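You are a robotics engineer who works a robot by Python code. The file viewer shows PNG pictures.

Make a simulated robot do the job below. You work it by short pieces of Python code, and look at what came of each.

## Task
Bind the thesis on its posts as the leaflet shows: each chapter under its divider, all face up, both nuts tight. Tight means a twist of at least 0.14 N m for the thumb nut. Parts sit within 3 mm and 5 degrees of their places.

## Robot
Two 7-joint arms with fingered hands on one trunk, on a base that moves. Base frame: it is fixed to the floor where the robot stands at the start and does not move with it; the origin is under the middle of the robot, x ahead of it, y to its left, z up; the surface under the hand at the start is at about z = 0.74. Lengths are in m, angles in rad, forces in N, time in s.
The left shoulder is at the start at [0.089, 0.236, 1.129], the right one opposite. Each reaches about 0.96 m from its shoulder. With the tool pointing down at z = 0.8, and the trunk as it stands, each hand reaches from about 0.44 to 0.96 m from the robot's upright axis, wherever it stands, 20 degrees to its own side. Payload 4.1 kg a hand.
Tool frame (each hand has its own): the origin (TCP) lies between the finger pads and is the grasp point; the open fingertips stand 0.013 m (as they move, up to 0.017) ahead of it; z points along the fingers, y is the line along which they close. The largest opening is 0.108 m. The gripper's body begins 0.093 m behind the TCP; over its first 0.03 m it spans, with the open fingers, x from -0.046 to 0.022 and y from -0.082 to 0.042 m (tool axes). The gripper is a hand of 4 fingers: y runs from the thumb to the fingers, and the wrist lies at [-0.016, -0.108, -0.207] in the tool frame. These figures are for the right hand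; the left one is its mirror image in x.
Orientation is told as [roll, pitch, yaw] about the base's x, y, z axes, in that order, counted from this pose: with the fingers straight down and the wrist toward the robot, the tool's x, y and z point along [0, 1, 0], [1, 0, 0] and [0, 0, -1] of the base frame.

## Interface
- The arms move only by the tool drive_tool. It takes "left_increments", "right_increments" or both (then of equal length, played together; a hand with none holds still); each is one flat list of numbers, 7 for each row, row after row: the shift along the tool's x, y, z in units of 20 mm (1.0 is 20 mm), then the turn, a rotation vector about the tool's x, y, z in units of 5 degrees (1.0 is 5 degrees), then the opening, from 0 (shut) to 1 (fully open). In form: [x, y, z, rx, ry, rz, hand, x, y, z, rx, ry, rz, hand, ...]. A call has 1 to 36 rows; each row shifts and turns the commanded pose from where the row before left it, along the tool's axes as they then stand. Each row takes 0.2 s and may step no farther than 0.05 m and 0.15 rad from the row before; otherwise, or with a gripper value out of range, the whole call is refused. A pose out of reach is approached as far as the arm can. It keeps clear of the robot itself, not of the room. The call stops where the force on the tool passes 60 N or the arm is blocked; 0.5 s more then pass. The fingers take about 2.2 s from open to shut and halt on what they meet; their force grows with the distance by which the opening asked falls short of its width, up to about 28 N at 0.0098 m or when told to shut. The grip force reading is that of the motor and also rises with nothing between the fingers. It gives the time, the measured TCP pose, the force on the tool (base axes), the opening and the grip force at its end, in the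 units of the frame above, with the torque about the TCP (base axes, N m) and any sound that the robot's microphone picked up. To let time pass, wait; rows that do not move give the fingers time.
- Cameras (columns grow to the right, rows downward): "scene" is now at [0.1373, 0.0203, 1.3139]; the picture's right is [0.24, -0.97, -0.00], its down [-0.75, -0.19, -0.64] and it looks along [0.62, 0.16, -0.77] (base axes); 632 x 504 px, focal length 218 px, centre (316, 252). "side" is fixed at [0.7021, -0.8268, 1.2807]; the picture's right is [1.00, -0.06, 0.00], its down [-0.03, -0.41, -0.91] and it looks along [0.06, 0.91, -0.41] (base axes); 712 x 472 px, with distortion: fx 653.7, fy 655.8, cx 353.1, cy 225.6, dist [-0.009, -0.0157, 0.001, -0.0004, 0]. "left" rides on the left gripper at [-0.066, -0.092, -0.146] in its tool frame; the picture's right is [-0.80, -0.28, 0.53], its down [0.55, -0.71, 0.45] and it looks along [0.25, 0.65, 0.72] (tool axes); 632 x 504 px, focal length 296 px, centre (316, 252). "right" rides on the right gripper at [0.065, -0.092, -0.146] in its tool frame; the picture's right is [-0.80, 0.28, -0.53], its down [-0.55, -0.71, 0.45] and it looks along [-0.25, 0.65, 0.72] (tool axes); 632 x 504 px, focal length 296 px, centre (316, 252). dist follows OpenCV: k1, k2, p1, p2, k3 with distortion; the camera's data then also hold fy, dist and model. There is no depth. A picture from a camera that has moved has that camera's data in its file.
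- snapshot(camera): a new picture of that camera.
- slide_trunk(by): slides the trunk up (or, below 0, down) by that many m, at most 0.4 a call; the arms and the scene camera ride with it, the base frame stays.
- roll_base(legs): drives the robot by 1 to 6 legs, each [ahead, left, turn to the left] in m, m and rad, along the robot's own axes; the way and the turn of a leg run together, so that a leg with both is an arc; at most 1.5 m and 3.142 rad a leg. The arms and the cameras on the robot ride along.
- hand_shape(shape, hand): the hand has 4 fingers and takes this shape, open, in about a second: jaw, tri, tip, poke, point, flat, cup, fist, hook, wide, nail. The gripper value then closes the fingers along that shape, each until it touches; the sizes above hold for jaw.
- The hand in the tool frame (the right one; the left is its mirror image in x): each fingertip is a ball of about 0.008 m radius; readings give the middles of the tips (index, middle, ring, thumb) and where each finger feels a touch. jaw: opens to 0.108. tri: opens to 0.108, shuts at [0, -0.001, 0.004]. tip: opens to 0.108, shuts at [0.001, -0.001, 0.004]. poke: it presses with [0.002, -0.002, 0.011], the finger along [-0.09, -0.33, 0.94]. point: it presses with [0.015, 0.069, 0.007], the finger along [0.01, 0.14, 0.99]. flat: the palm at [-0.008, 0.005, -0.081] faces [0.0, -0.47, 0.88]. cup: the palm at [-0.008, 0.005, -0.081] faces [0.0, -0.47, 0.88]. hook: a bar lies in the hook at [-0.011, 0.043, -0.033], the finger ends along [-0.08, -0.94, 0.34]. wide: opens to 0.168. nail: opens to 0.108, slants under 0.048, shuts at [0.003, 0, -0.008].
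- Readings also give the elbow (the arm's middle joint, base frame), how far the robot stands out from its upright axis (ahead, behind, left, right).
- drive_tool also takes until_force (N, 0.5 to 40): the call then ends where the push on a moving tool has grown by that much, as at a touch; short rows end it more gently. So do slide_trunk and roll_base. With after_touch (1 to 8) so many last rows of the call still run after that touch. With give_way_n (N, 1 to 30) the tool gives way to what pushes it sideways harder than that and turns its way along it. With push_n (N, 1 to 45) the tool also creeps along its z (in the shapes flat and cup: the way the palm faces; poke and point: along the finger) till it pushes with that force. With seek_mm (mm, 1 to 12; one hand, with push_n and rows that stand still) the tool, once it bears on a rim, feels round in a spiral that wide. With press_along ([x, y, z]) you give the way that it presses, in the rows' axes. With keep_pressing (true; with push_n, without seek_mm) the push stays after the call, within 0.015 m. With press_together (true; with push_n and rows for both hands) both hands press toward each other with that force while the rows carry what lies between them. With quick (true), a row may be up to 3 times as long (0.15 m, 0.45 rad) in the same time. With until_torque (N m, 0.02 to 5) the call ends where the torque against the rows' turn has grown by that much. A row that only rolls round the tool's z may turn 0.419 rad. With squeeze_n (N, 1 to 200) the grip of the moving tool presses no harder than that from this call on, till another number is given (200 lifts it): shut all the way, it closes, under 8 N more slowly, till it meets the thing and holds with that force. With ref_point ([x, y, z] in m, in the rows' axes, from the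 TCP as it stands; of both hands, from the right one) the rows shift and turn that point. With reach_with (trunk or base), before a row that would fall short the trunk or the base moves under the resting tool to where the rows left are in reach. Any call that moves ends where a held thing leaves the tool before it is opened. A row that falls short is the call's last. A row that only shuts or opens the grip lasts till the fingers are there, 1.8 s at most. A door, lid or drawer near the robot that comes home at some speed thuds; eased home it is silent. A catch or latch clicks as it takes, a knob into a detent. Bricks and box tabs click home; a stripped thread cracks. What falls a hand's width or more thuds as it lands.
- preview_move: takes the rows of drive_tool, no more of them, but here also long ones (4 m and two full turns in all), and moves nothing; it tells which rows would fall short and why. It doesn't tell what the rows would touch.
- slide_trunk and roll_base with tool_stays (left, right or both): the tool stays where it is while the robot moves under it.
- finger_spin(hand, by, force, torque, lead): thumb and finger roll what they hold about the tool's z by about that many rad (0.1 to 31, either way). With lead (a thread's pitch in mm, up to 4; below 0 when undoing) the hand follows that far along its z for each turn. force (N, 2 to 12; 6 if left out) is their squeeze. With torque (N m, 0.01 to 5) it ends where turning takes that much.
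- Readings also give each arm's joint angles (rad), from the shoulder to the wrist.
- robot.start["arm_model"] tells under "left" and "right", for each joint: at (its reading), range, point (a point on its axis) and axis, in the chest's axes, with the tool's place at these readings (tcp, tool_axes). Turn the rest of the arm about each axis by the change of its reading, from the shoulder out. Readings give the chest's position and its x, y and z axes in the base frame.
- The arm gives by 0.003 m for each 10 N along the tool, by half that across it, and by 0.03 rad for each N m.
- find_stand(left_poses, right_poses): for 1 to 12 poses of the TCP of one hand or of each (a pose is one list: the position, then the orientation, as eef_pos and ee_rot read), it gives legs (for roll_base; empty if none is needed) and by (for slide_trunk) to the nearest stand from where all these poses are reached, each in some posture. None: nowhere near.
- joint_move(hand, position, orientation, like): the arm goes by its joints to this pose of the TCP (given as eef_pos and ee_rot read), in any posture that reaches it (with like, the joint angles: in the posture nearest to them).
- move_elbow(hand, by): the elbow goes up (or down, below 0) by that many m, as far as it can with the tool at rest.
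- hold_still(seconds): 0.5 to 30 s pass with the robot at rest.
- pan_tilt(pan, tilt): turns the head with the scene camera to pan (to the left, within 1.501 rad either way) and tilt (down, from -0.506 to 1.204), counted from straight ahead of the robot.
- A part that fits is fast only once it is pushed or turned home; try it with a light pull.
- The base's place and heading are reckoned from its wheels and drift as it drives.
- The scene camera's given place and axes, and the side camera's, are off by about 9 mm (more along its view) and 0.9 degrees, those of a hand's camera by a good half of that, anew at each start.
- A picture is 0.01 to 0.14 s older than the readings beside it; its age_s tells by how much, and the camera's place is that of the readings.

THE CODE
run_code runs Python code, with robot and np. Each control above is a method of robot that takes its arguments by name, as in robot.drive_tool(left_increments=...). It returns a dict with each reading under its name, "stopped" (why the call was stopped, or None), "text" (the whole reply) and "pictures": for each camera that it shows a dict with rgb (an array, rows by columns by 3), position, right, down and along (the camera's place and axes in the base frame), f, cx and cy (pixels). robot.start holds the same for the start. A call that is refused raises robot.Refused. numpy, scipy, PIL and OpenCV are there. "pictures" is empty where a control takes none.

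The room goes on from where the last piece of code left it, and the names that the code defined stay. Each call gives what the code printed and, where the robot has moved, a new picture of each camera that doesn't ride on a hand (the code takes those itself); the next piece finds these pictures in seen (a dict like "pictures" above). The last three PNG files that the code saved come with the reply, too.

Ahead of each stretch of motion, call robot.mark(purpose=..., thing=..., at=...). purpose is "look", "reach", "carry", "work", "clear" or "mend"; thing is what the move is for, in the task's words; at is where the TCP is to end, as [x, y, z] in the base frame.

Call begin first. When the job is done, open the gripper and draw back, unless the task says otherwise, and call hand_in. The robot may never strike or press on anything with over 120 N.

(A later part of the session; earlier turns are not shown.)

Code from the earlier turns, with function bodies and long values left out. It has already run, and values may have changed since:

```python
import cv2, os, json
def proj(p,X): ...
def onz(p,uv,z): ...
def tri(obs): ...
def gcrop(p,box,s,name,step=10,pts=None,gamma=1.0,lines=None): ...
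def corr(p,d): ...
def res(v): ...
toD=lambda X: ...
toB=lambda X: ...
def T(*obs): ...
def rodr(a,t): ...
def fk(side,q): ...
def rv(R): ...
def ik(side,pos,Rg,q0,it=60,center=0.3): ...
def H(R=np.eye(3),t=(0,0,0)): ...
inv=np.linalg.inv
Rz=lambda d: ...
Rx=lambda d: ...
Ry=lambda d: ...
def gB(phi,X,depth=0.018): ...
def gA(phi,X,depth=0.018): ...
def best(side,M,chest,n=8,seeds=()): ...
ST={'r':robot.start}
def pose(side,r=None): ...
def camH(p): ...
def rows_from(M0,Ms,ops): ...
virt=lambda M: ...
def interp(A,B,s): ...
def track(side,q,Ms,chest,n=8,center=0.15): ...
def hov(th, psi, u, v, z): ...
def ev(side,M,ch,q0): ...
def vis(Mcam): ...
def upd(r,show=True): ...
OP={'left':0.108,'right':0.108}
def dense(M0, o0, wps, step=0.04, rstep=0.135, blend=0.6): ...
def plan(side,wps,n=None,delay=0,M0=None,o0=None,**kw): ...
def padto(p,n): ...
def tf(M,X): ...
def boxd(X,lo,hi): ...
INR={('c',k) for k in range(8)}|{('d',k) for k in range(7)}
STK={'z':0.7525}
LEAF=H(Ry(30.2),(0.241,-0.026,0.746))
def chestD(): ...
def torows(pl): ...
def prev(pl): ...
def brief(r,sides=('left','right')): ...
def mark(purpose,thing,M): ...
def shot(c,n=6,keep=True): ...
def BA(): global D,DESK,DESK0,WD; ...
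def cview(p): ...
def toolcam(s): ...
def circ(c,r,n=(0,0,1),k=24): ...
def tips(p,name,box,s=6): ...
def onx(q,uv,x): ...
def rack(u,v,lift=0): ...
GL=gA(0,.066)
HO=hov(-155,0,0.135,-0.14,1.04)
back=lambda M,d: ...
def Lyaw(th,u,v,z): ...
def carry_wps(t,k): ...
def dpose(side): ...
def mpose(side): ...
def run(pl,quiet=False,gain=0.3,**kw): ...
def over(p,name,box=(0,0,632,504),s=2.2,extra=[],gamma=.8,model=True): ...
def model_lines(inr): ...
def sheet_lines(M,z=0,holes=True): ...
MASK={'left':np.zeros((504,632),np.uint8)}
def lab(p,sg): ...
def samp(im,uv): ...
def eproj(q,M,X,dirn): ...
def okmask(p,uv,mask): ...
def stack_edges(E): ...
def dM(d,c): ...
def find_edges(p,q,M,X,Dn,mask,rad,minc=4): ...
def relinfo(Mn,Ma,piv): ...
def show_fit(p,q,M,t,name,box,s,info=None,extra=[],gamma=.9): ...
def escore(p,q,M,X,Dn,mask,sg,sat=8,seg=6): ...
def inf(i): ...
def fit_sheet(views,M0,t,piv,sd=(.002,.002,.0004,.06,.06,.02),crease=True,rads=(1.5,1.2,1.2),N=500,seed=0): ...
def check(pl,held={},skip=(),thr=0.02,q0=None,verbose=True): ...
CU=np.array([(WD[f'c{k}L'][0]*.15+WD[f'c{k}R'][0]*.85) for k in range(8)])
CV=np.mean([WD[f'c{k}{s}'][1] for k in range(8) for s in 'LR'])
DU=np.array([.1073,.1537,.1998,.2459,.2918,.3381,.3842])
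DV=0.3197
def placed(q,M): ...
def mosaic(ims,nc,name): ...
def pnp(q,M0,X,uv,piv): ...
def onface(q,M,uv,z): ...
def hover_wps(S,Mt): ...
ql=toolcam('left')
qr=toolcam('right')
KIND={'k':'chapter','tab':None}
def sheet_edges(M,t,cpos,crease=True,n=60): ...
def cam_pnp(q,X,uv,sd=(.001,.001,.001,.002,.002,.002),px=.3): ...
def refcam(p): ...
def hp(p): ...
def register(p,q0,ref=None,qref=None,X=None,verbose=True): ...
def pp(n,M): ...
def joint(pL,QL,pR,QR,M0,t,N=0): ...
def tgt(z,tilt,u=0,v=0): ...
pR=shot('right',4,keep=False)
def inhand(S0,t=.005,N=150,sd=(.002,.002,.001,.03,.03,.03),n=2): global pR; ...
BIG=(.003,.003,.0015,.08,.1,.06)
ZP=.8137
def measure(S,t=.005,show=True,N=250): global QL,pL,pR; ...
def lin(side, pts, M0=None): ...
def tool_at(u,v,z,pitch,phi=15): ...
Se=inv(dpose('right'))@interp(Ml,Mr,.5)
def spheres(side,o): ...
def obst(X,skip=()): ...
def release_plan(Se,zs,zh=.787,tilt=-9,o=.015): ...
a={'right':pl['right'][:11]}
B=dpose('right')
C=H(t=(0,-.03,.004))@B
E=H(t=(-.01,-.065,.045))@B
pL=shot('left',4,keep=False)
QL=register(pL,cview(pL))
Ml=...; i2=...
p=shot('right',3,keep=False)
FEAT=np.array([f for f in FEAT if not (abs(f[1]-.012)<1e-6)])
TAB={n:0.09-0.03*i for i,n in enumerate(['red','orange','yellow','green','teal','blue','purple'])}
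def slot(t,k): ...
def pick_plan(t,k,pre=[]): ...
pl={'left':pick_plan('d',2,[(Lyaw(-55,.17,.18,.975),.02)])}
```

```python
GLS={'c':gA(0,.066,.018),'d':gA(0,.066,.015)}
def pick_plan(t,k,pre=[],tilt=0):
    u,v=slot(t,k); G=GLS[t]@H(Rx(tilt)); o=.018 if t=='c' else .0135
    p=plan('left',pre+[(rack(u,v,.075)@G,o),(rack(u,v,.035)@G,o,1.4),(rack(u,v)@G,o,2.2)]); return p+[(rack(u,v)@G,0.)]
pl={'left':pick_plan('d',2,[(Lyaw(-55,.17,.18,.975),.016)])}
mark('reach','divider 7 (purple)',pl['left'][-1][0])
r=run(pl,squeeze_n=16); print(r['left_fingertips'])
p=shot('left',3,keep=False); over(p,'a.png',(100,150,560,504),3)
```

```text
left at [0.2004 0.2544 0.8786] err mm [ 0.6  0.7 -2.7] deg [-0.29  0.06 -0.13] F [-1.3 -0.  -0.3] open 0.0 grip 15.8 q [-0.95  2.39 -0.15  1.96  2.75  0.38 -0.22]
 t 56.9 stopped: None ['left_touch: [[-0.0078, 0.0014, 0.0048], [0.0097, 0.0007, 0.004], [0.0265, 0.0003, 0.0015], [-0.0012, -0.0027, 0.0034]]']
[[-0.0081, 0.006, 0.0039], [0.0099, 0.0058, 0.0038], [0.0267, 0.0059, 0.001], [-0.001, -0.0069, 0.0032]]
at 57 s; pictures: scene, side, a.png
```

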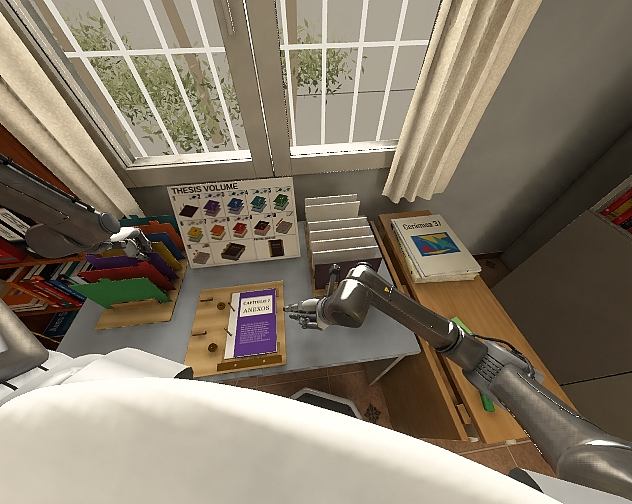

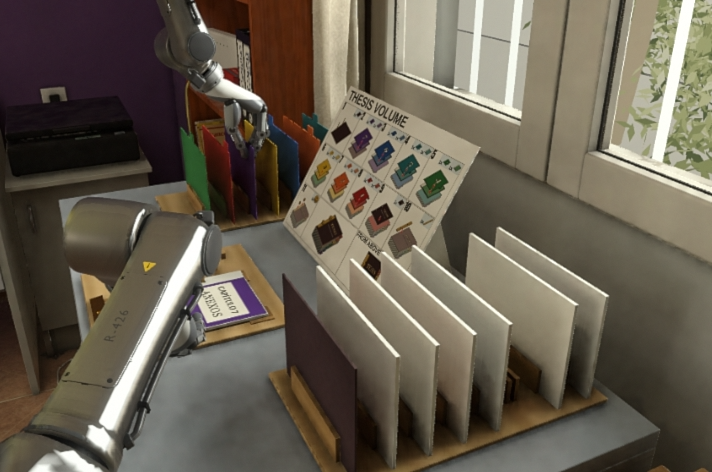

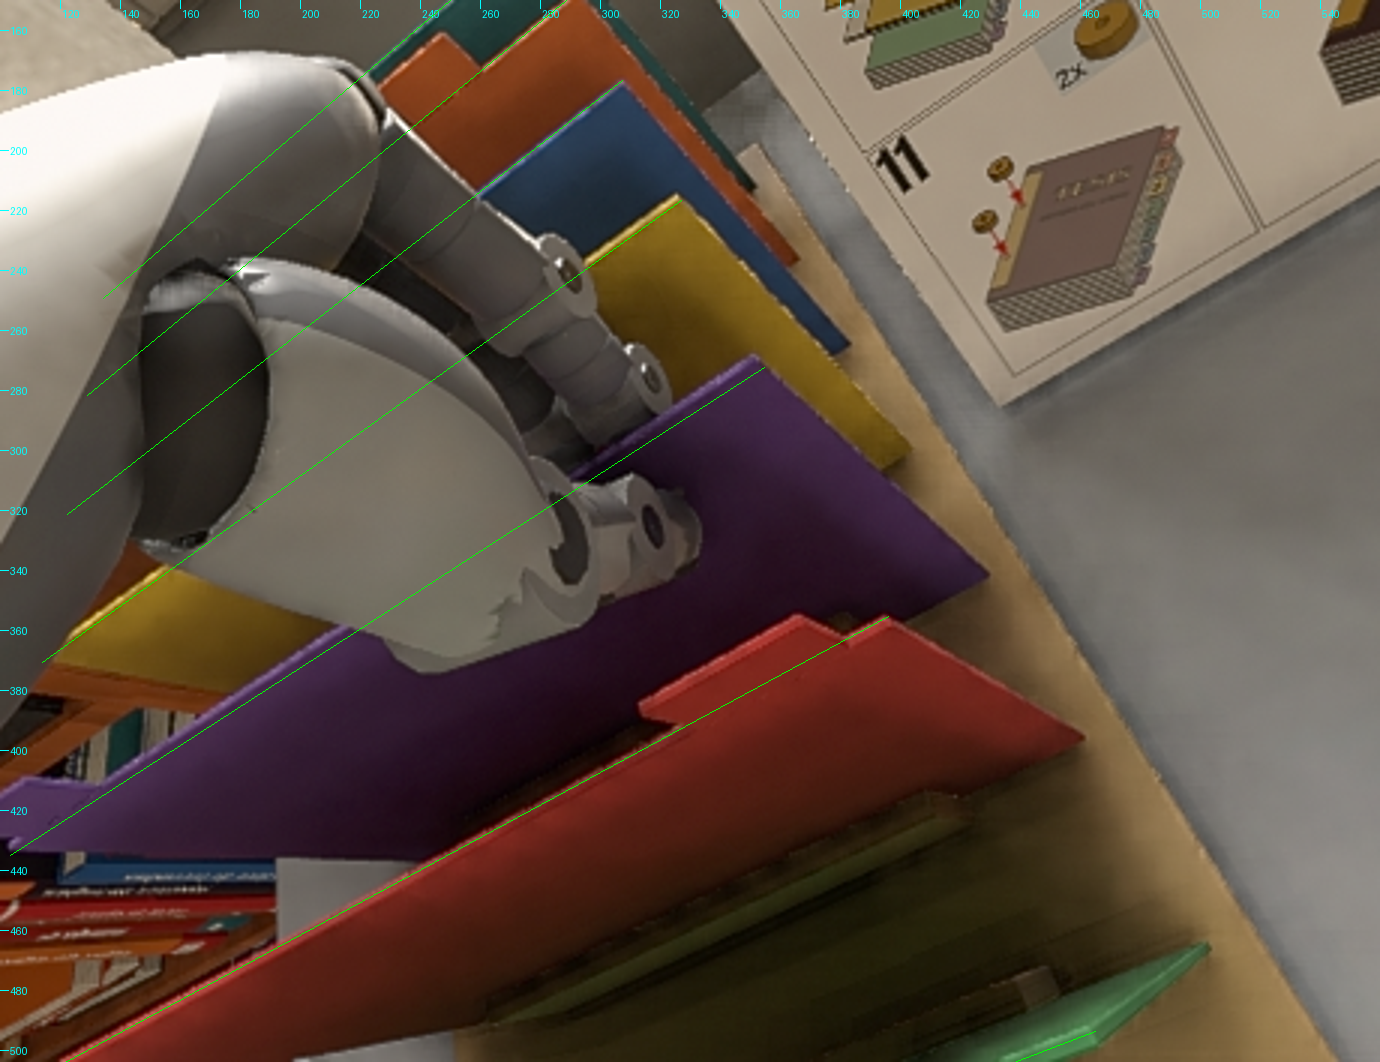

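```python
print(toD(ST['r']['left_elbow']),ST['r']['chest position'])
def twisted(t,d=(-1,-4.5,0)): G=GLS[t]; return inv(G)@dM(np.r_[0,0,0,np.radians(d)],G[:3,3])
def carry_wps(t,k,S):
    G=GLS[t]; u,v=slot(t,k)
    if t=='c': return [(rack(u,v,.05)@G,0,2.),(rack(u,v,.18)@G,0),(Lyaw(-65,0.11+0.25*(u-.085),-.36,1.07),0),(Lyaw(-125,.11,-.17,1.06),0),(HO@inv(S),0)]
    return [(rack(u,v,.05)@G,0,2.),(rack(u,v,.19)@G,0),(Lyaw(-60,0.125+0.15*(u-.1),.2,1.085),0),(Lyaw(-110,.12,.05,1.06),0),(HO@inv(S),0)]
S0=twisted('d')
pl={'left':plan('left',carry_wps('d',2,S0))}; low,q=check(pl,held={'left':GLS['d']},skip=('d2','rackD','desk'),thr=.03); print(q['left']); prev(pl)
def trace(pl,side,q0=None,step=3):
    ch=chestD(); q=np.array(ST['r'][side+'_joint angles'] if q0 is None else q0)
    for i,(M,o) in enumerate(pl[side]):
        Mc=inv(ch)@M; q,err,mg,pts=ik(side,Mc[:3,3],Mc[:3,:3],q,it=11,center=.06)
        if i%step==0 or i==len(pl[side])-1: print(i,q.round(2),round(err,4),tf(ch,pts[3])[0].round(2))
trace(pl,'left')
```

```text
[-0.0175  0.2182  1.408 ] [0.1719, -0.234, 1.2195]
 rows 29 near: {'left d1': (10, 0), 'left d3': (9, 0)} [('left', 'margin 0.00 err 0.0000')]
[ 1.2362  1.432  -1.1366  2.0686  2.3567 -1.4814 -1.546 ]
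 preview: ['every row is in reach']
0 [-0.93  2.41 -0.17  1.97  2.75  0.38 -0.19] 0.0 [-0.01  0.21  1.41]
3 [-0.63  2.48 -0.41  2.05  2.68  0.29 -0.1 ] 0.0 [-0.04  0.2   1.46]
6 [-0.17  2.56 -0.67  2.1   2.53  0.03  0.01] 0.0 [-0.13  0.19  1.52]
9 [ 0.43  2.39 -0.96  2.13  2.34 -0.3  -0.26] 0.0 [-0.2   0.28  1.47]
12 [ 0.87  2.31 -1.19  2.07  2.46 -0.64 -0.73] 0.0 [-0.22  0.32  1.42]
15 [ 1.04  2.23 -1.25  2.05  2.52 -0.89 -1.04] 0.0 [-0.21  0.34  1.4 ]
18 [ 1.11  2.08 -1.21  2.09  2.5  -1.03 -1.19] 0.0 [-0.16  0.34  1.37]
21 [ 1.15  1.89 -1.17  2.12  2.46 -1.18 -1.31] 0.0 [-0.09  0.32  1.35]
24 [ 1.19  1.66 -1.14  2.1   2.41 -1.33 -1.43] 0.0 [-0.02  0.29  1.31]
27 [ 1.23  1.44 -1.14  2.07  2.36 -1.47 -1.54] 0.0 [0.04 0.24 1.29]
28 [ 1.24  1.43 -1.14  2.07  2.36 -1.48 -1.55] 0.0 [0.05 0.24 1.28]
at 57 s; pictures: scene, side
```

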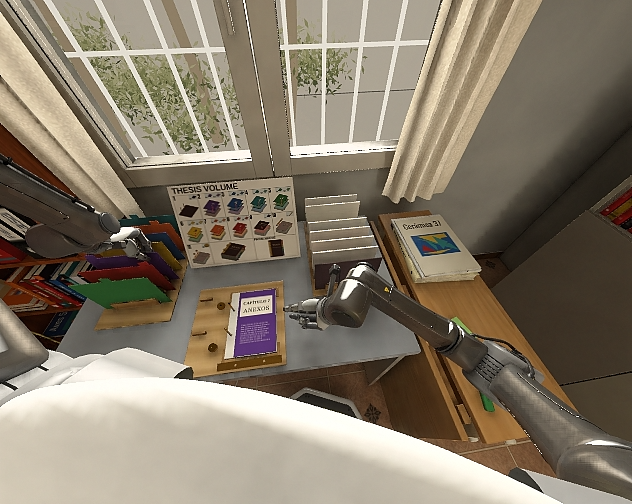

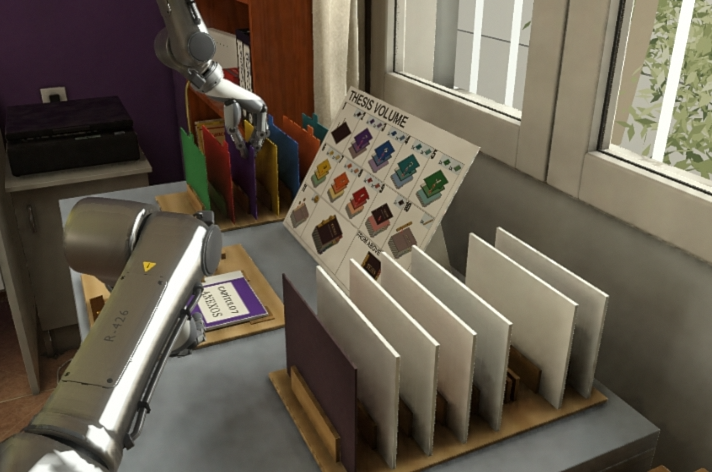

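```python
GRS={'c':gB(15,-.012,.020),'d':gB(15,-.012,.016)}
def right_in(t):
    A=dpose('right'); B=back(HO@GRS[t],.048)
    m1=interp(A,B,.3); m1[:3,3]=[-.03,-.22,.93]
    m2=interp(A,B,.85); m2[:3,3]=B[:3,3]+[-.075,-.075,.015]
    return plan('right',[(m1,.024),(m2,.028),(B,.028)])
def both(pl_l,pl_r,lag):
    n=max(len(pl_l)+lag,len(pl_r)); return {'left':pl_l,'right':[(dpose('right'),OP['right'])]*(n-len(pl_r))+pl_r}
pl=both(plan('left',carry_wps('d',2,S0)),right_in('d'),3)
check(pl,held={'left':inv(S0)},skip=('d2','rackD','desk'),thr=.05); prev(pl); trace(pl,'right')
```

```text
rows 32 near: {'left d1': (10, 0), 'left d4': (49, 0), 'left d0': (45, 0), 'left d3': (9, 0), 'left sheet leaflet': (46, 18), 'left sheet c2': (38, 28), 'left sheet d1': (28, 4), 'left sheet d4': (37, 16), 'left sheet d3': (37, 10), 'hands ': (33, 31), 'left sheet right': (20, 29)} [('left', 'margin 0.00 err 0.0000'), ('right', 'margin 0.39 err 0.0000')]
 preview: ['every row is in reach']
0 [ 0.57  0.36 -0.99  1.98 -2.38  1.32 -0.39] 0.0 [-0.25 -0.61  0.92]
3 [ 0.59  0.37 -1.01  1.98 -2.38  1.31 -0.37] 0.0 [-0.25 -0.61  0.93]
6 [ 0.6   0.38 -1.03  1.98 -2.37  1.3  -0.35] 0.0 [-0.25 -0.62  0.93]
9 [ 0.62  0.38 -1.04  1.98 -2.37  1.28 -0.34] 0.0 [-0.24 -0.62  0.94]
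12 [ 0.64  0.39 -1.06  1.98 -2.36  1.27 -0.32] 0.0 [-0.24 -0.62  0.94]
15 [ 0.77  0.45 -1.08  2.05 -2.29  1.29 -0.46] 0.0 [-0.2  -0.65  0.98]
18 [ 0.98  0.53 -1.09  2.13 -2.17  1.3  -0.72] 0.0 [-0.16 -0.67  1.06]
21 [ 1.17  0.56 -1.1   2.06 -2.04  1.24 -1.08] 0.0 [-0.13 -0.68  1.13]
24 [ 1.34  0.59 -1.1   1.96 -1.92  1.18 -1.5 ] 0.0 [-0.11 -0.67  1.19]
27 [ 1.46  0.58 -1.09  1.82 -1.81  1.13 -1.96] 0.0 [-0.1  -0.66  1.24]
30 [ 1.54  0.36 -1.15  1.51 -1.81  1.04 -2.35] 0.0 [-0.06 -0.58  1.24]
31 [ 1.55  0.35 -1.15  1.49 -1.8   1.03 -2.37] 0.0 [-0.05 -0.57  1.24]
at 57 s; pictures: scene, side
```

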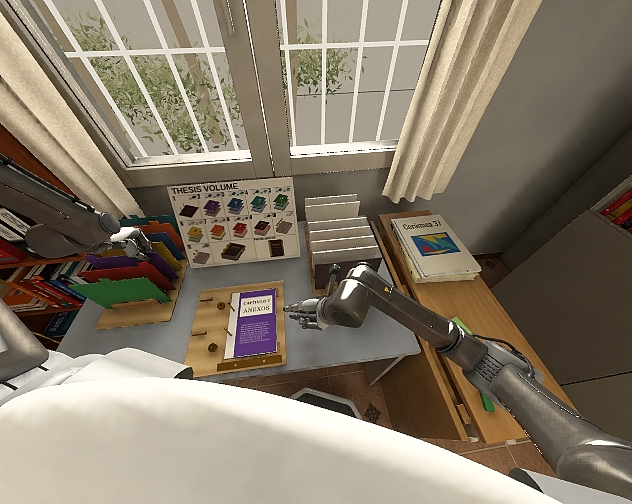

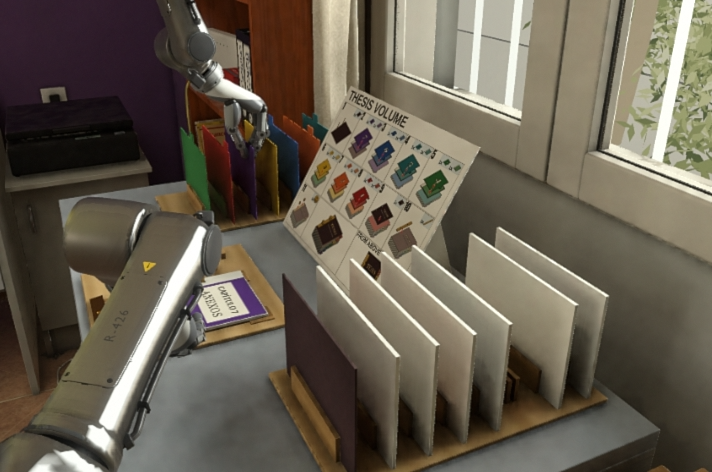

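```python
mark('carry','divider 7 (purple), passed to the right hand',HO@GRS['d'])
r=run(pl); INR.discard(('d',2))
THK={'c':.005,'d':.002}
def left_fit(t,name,S0=None):
    global pL,pR
    KIND['k']='chapter' if (t=='c' and name!='cover') else 'plain'; KIND['tab']=TAB[name] if t=='d' else None
    pL=shot('left',3,keep=False); pR=shot('right',3,keep=False); G=GLS[t]
    m=MASK['left'].copy(); cv2.fillPoly(m,[np.int32([(0,380),(175,385),(185,420),(130,504),(0,504)])],1)
    S,info=fit_sheet([(pL,ql,m)],twisted(t) if S0 is None else S0,THK[t],G[:3,3],sd=(.002,.002,.0005,.04,.06,.03),N=600); print(' left in hand',relinfo(inv(G),S,G[:3,3]),inf(info))
    show_fit(pL,ql,S,THK[t],'a.png',(60,220,500,504),2.6,info)
    show_fit(pR,placed(qr,dpose('right')),dpose('left')@S,THK[t],'b.png',(100,220,460,430),3)
    return S
SL=left_fit('d','purple')
```

```text
left at [ 0.1085 -0.0787  1.0239] err mm [ 1.4  1.5 -1.1] deg [-0.05  0.08 -0.2 ] F [-0.1 -1.1 -0.6] open 0.0 grip 16.4 q [ 1.16  1.43 -1.03  2.08  2.34 -1.51 -1.52]
   right at [ 0.1461 -0.1615  1.0708] err mm [0.8 0.7 0.4] deg [ 0.16 -0.05 -0.21] F [ 0.1 -0.5 -0.7] open 0.0265 grip 0.0 q [ 1.47  0.31 -1.03  1.51 -1.9   1.14 -2.39]
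 t 64.6 stopped: None ['left_touch: [[-0.0081, 0.0019, 0.0048], [0.0089, 0.0003, 0.0024], [0.0271, -0.0023, -0.0009], [-0.0005, -0.0013, 0.0031]]']
 left in hand pivot shift mm [-0.8 -3.4 -0.1] rot deg [-2.25 -7.2  -2.34] {'n': 178, 'inl': 162, 'rms': 0.3, 'score': 0.716}
at 65 s; pictures: scene, side, a.png, b.png
```

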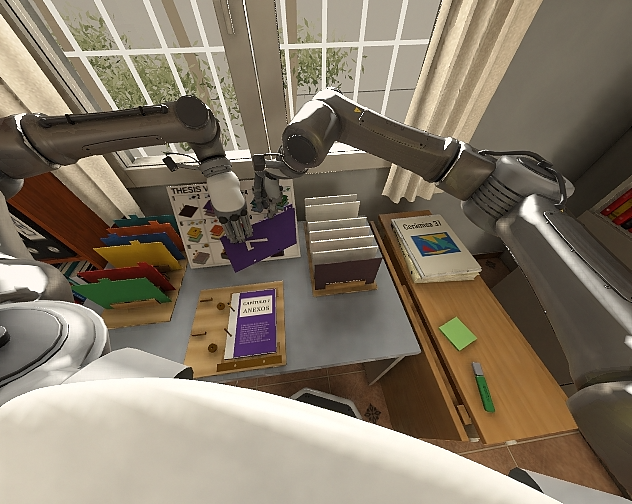

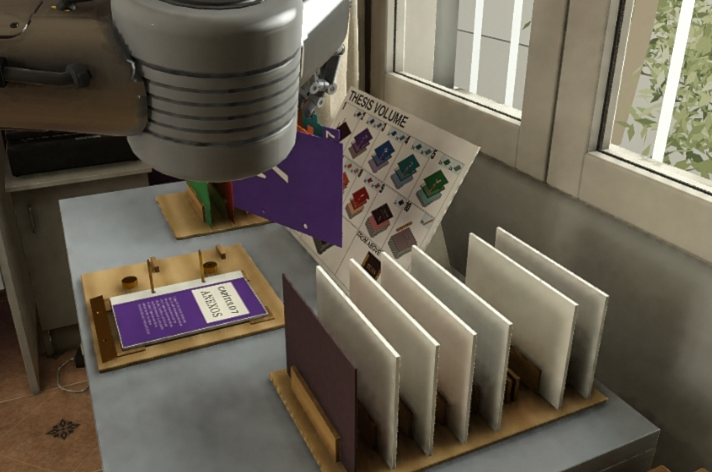

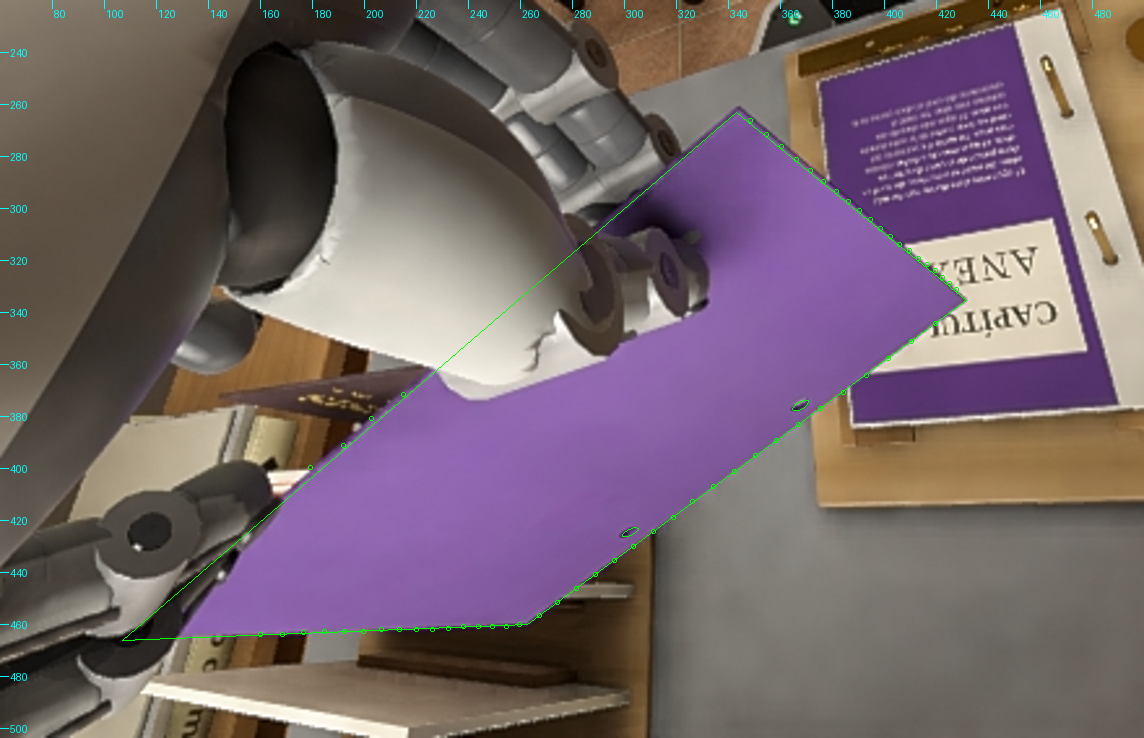

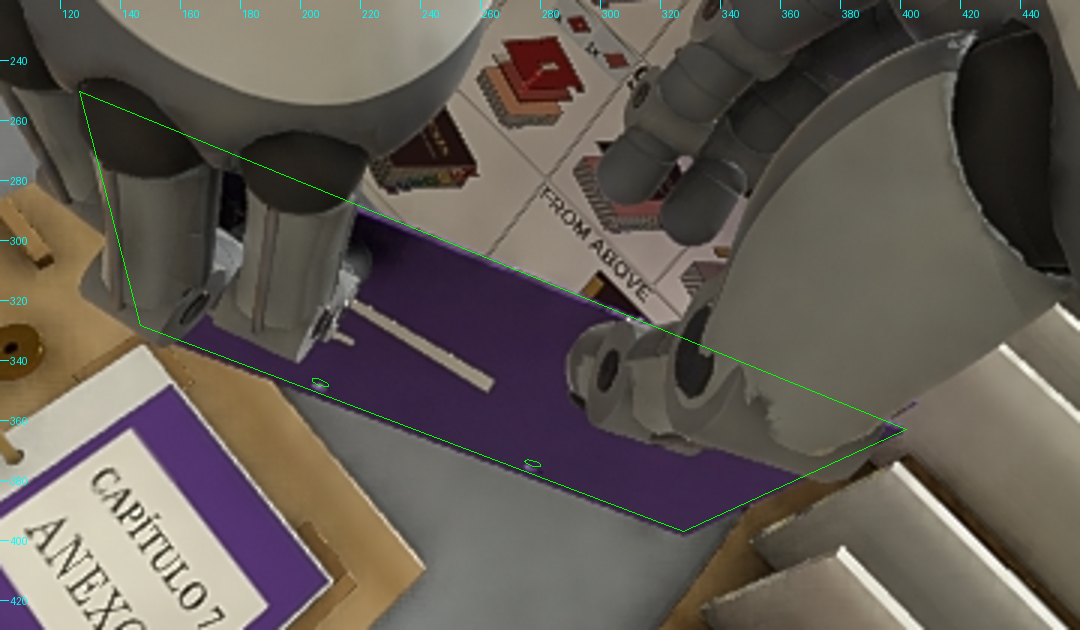

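```python
def twisted(t,d=(-2.2,-7.5,-2.3)): G=GLS[t]; return inv(G)@dM(np.r_[0,0,0,np.radians(d)],G[:3,3])
PT2=np.r_[[[.105,.012,.83],[-.105,.012,.83],[.105,-.136,.84],[-.105,-.136,.84]],FEAT[1:]]
qh=np.array(ST['r']['left_joint angles']); ch=chestD(); ML=cv2.dilate(MASK['left'],np.ones((11,11),np.uint8))
for th in (-145,-130,-115,-100):
  for (u,v,z) in [(.11,.02,1.04),(.14,.02,1.03),(.14,.05,1.0),(.17,.04,1.0),(.17,.08,1.03)]:
    M=Lyaw(th,u,v,z); q=placed(ql,M); uv=proj(q,PT2); ok=okmask(pL,uv,ML)
    o,mm,ee=track('left',qh,[M,rack(DU[4],DV,.1)@GL,rack(DU[4],DV)@GL],ch,8,.06); o2,mm2,_=track('left',qh,[M,rack(DU[0],DV,.1)@GL,rack(DU[0],DV)@GL],ch,8,.06)
    print(th,(u,v,z),ok[:4].astype(int),ok[4:].sum(),q['position'].round(2),o[0][0].round(1),'d4',round(mm,2),o[-1][0].round(1),'d0',round(mm2,2),o2[-1][0].round(1))
```

```text
-145 (0.11, 0.02, 1.04) [1 1 0 1] 15 [0.14 0.13 1.18] [ 1.1  1.7 -1.   2.1  2.4 -1.5 -1.6] d4 0.4 [ 0.4  1.8 -1.2  1.8  0.6 -0.3  1.4] d0 0.07 [-0.7  2.3 -0.4  2.2  2.8  0.5 -0.4]
-145 (0.14, 0.02, 1.03) [1 1 0 1] 15 [0.17 0.13 1.17] [ 1.1  1.6 -1.   2.   2.4 -1.5 -1.6] d4 0.42 [ 0.5  1.8 -1.3  1.8  0.6 -0.3  1.4] d0 0.06 [-0.7  2.3 -0.4  2.2  2.7  0.5 -0.3]
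-145 (0.14, 0.05, 1.0) [1 1 0 1] 15 [0.17 0.16 1.14] [ 1.   1.7 -1.1  2.   2.4 -1.5 -1.7] d4 0.39 [ 0.4  1.8 -1.2  1.8  0.6 -0.3  1.4] d0 0.07 [-0.7  2.3 -0.4  2.2  2.8  0.5 -0.4]
-145 (0.17, 0.04, 1.0) [1 1 0 1] 15 [0.2  0.15 1.14] [ 1.   1.6 -1.1  1.8  2.3 -1.5 -1.7] d4 0.42 [ 0.5  1.8 -1.3  1.8  0.6 -0.3  1.5] d0 0.06 [-0.7  2.3 -0.4  2.2  2.7  0.5 -0.3]
-145 (0.17, 0.08, 1.03) [1 1 0 1] 15 [0.2  0.19 1.17] [ 1.1  1.7 -1.1  1.8  2.4 -1.6 -1.8] d4 0.38 [ 0.5  1.8 -1.3  1.8  0.6 -0.3  1.4] d0 0.07 [-0.7  2.3 -0.4  2.2  2.8  0.5 -0.4]
-130 (0.11, 0.02, 1.04) [1 1 0 1] 15 [0.11 0.13 1.18] [ 1.   1.8 -1.   2.1  2.4 -1.3 -1.4] d4 0.4 [ 0.4  1.8 -1.2  1.8  0.6 -0.3  1.4] d0 0.06 [-0.7  2.3 -0.4  2.2  2.7  0.5 -0.3]
-130 (0.14, 0.02, 1.03) [1 1 0 1] 15 [0.14 0.13 1.17] [ 1.   1.7 -1.   2.   2.4 -1.3 -1.5] d4 0.44 [ 0.5  1.8 -1.3  1.8  0.6 -0.3  1.4] d0 0.05 [-0.7  2.3 -0.4  2.2  2.7  0.5 -0.3]
-130 (0.14, 0.05, 1.0) [1 1 0 1] 15 [0.14 0.16 1.14] [ 1.   1.7 -1.1  2.   2.4 -1.3 -1.6] d4 0.41 [ 0.4  1.8 -1.2  1.8  0.6 -0.3  1.4] d0 0.07 [-0.7  2.3 -0.4  2.2  2.8  0.5 -0.4]
-130 (0.17, 0.04, 1.0) [1 1 0 1] 15 [0.17 0.15 1.14] [ 1.   1.7 -1.1  1.9  2.4 -1.4 -1.6] d4 0.44 [ 0.5  1.8 -1.3  1.8  0.6 -0.3  1.5] d0 0.06 [-0.7  2.3 -0.4  2.2  2.7  0.5 -0.3]
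-130 (0.17, 0.08, 1.03) [1 1 0 1] 15 [0.17 0.19 1.17] [ 1.   1.7 -1.1  1.8  2.4 -1.4 -1.6] d4 0.39 [ 0.5  1.8 -1.2  1.8  0.6 -0.3  1.4] d0 0.06 [-0.7  2.3 -0.4  2.2  2.7  0.5 -0.3]
-115 (0.11, 0.02, 1.04) [1 1 0 1] 15 [0.09 0.13 1.18] [ 1.   1.9 -1.1  2.2  2.4 -1.1 -1.3] d4 0.34 [ 0.4  1.8 -1.2  1.8  0.6 -0.3  1.4] d0 0.05 [-0.7  2.3 -0.4  2.2  2.7  0.5 -0.3]
-115 (0.14, 0.02, 1.03) [1 1 1 1] 15 [0.12 0.13 1.17] [ 1.   1.8 -1.1  2.1  2.4 -1.1 -1.3] d4 0.43 [ 0.5  1.8 -1.3  1.8  0.6 -0.3  1.4] d0 0.04 [-0.7  2.3 -0.4  2.2  2.7  0.5 -0.3]
-115 (0.14, 0.05, 1.0) [1 1 0 1] 15 [0.12 0.16 1.14] [ 0.9  1.8 -1.1  2.   2.4 -1.1 -1.4] d4 0.43 [ 0.4  1.8 -1.2  1.8  0.6 -0.3  1.4] d0 0.06 [-0.7  2.3 -0.4  2.2  2.7  0.5 -0.3]
-115 (0.17, 0.04, 1.0) [1 1 1 1] 15 [0.15 0.15 1.14] [ 1.   1.7 -1.1  1.9  2.4 -1.2 -1.4] d4 0.44 [ 0.5  1.8 -1.3  1.8  0.6 -0.3  1.5] d0 0.04 [-0.7  2.3 -0.4  2.2  2.7  0.5 -0.3]
-115 (0.17, 0.08, 1.03) [1 1 1 1] 15 [0.15 0.19 1.17] [ 1.   1.8 -1.1  1.9  2.4 -1.3 -1.5] d4 0.4 [ 0.4  1.8 -1.2  1.8  0.6 -0.3  1.4] d0 0.05 [-0.7  2.3 -0.4  2.2  2.7  0.5 -0.3]
-100 (0.11, 0.02, 1.04) [1 1 1 1] 15 [0.06 0.12 1.18] [ 1.   1.9 -1.1  2.2  2.4 -0.9 -1.1] d4 0.26 [ 0.4  1.8 -1.2  1.8  0.6 -0.3  1.4] d0 0.04 [-0.7  2.3 -0.4  2.2  2.7  0.6 -0.3]
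-100 (0.14, 0.02, 1.03) [1 1 1 1] 13 [0.09 0.12 1.17] [ 1.   1.9 -1.1  2.2  2.4 -1.  -1.1] d4 0.36 [ 0.5  1.8 -1.3  1.8  0.6 -0.3  1.4] d0 0.03 [-0.7  2.3 -0.4  2.2  2.7  0.6 -0.3]
-100 (0.14, 0.05, 1.0) [1 1 1 1] 15 [0.09 0.15 1.14] [ 0.9  1.9 -1.1  2.1  2.4 -0.9 -1.2] d4 0.4 [ 0.4  1.8 -1.2  1.8  0.6 -0.3  1.4] d0 0.04 [-0.7  2.3 -0.4  2.2  2.7  0.5 -0.3]
-100 (0.17, 0.04, 1.0) [1 1 1 1] 12 [0.12 0.14 1.14] [ 0.9  1.8 -1.1  2.   2.4 -1.  -1.2] d4 0.44 [ 0.5  1.8 -1.3  1.8  0.6 -0.3  1.5] d0 0.03 [-0.7  2.3 -0.4  2.2  2.7  0.6 -0.3]
-100 (0.17, 0.08, 1.03) [1 1 1 1] 15 [0.12 0.18 1.17] [ 1.   1.9 -1.1  2.   2.4 -1.1 -1.3] d4 0.42 [ 0.4  1.8 -1.2  1.8  0.6 -0.3  1.4] d0 0.04 [-0.7  2.3 -0.4  2.2  2.7  0.5 -0.3]
at 65 s; pictures: none, as the robot has not moved
```

```python
WATCH2=Lyaw(-118,.15,.045,1.0)
def take(t,name,SL,sq=16):
    Gt=dpose('left')@SL@GRS[t]
    pl={'right':plan('right',[(back(Gt,.03),.024,1.3),(Gt,.016,2.)])}; pl['right']+=[(Gt,0)]
    mark('reach',label(t,name)+', fore edge',Gt)
    return run(pl,squeeze_n=sq)
NUM={n:i+1 for i,n in enumerate(['red','orange','yellow','green','teal','blue','purple'])}
def label(t,name): return 'front cover' if name=='cover' else ('chapter' if t=='c' else 'divider')+' %d (%s)'%(NUM[name],name)
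r=take('d','purple',SL); print(r['right_fingertips'],r['left_wrist_force'])
SEXP={'c':inv(GRS['c'])@dM(np.r_[-.002,.003,.0025,np.radians([-11.7,2,2.5])],GRS['c'][:3,3]),'d':inv(GRS['d'])@dM(np.r_[-.002,.002,.002,np.radians([-3,2,1.5])],GRS['d'][:3,3])}
def pass_plan(t,zh=.835,tilt=-6,S=None):
    L0=dpose('left'); S=SEXP[t] if S is None else S
    l=[(L0,.026)]+plan('left',[(back(L0,.045),.026,1.3),(H(t=(-.005,.075,.035))@L0@H(Rz(-12)),.022),(WATCH2,.02)],o0=.026)
    w=hover_wps(S,tgt(zh,tilt)); rr=plan('right',w); rr=plan('right',w,n=int(len(rr)*1.1))
    return {'left':l,'right':[(dpose('right'),0)]*6+rr}
pl=pass_plan('d',.84); check(pl,held={'right':inv(SEXP['d'])},thr=.05); prev(pl)
```

```text
right at [ 0.144  -0.1505  1.0237] err mm [-0.1 -1.1 -0.3] deg [-0.08 -0.05  0.23] F [ 0.5 -1.1 -0.4] open 0.0002 grip 15.9 q [ 1.37  0.28 -1.06  1.5  -1.94  1.05 -2.46]
 t 67.2 stopped: None ['left_touch: [[-0.0081, 0.0024, 0.0037], [0.009, 0.0001, 0.0041], [0.0267, -0.0024, -0.0001], [-0.0008, -0.0007, 0.0031]]', 'right_touch: [[0.0098, 0.0003, 0.0038], [-0.0087, 0.0008, 0.0038], -, [0.0004, -0.001, 0.0034]]']
[[0.009, 0.0052, 0.0051], [-0.009, 0.0059, 0.0039], [-0.0274, -0.0075, -0.0621], [0.0007, -0.0069, 0.0025]] [-0.4, -0.3, -0.5]
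 rows 28 near: {'right sheet post-1': (27, 27), 'right sheet post1': (27, 27), 'right sheet c2': (44, 6), 'hands ': (35, 0), 'right sheet left': (11, 4)} [('left', 'margin 0.42 err 0.0000'), ('right', 'margin 0.53 err 0.0000')]
 preview: ['every row is in reach']
at 67 s; pictures: scene, side
```

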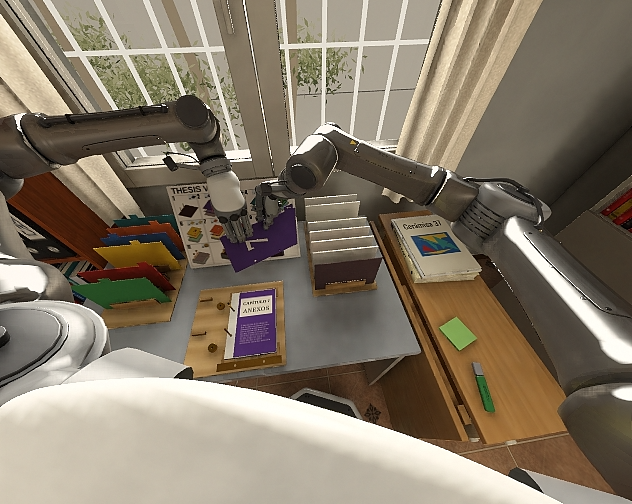

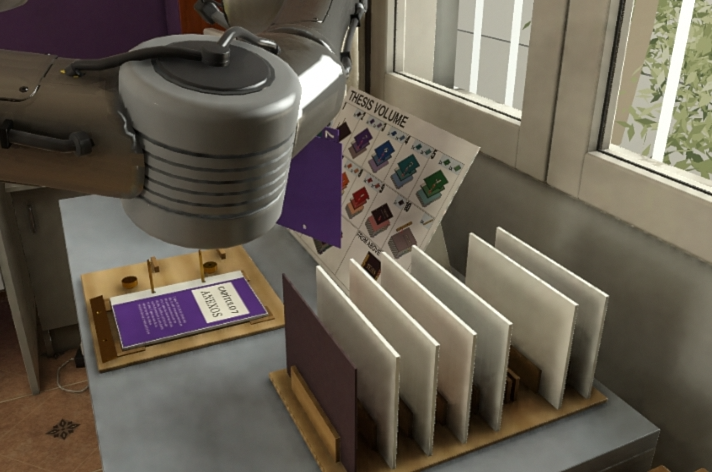

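```python
mark('carry','divider 7 (purple)',pl['right'][-1][0]); r=run(pl); print(r['right_fingertips'])
GR=GRS['d']
pR=shot('right',3,keep=False); pL=shot('left',6)
S,i1=fit_sheet([(pR,qr,MASK['right'])],SEXP['d'],.002,GR[:3,3],sd=BIG,N=700); print(' in hand',relinfo(inv(GR),S,GR[:3,3]),inf(i1))
show_fit(pR,qr,S,.002,'a.png',(110,190,490,450),3.4,i1)
Mr=interp(dpose('right'),camH(cview(pR))@inv(camH(qr)),.5)@S; pp(' right',Mr)
over(pL,'b.png',(300,100,632,440),4,extra=sheet_lines(Mr,.001))
gcrop(pL,(380,170,632,440),5.2,'c.png',gamma=.8)
```

```text
left at [0.1512 0.0455 1.    ] err mm [ 1.2  0.5 -0. ] deg [-0.05  0.16 -0.33] F [ 0.9 -0.   0.6] open 0.0198 grip 0.1 q [ 0.94  1.78 -1.05  2.    2.4  -1.18 -1.43]
   right at [-0.0114 -0.1201  0.8517] err mm [-1.4  1.3  1. ] deg [-0.09 -0.09  0.38] F [ 0.2 -0.3 -0.4] open 0.0002 grip 15.9 q [ 0.44  0.26 -0.96  1.83 -2.21  1.03 -0.59]
 t 74.5 stopped: None ['right_touch: [[0.01, 0.0006, 0.0038], [-0.0101, -0.0009, 0.0042], -, [0.001, -0.001, 0.0029]]']
[[0.009, 0.0052, 0.0051], [-0.0099, 0.0052, 0.0037], [-0.0262, -0.0051, -0.0711], [0.0007, -0.0069, 0.0025]]
 in hand pivot shift mm [0.2 2.  1.2] rot deg [2.85 3.3  1.23] {'n': 206, 'inl': 197, 'rms': 0.26, 'score': 0.726}
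 right holes mid mm [  1.31   1.08 851.42] rot deg [-0.18  1.19  0.03]
at 74 s; pictures: scene, side, a.png, b.png, c.png
```

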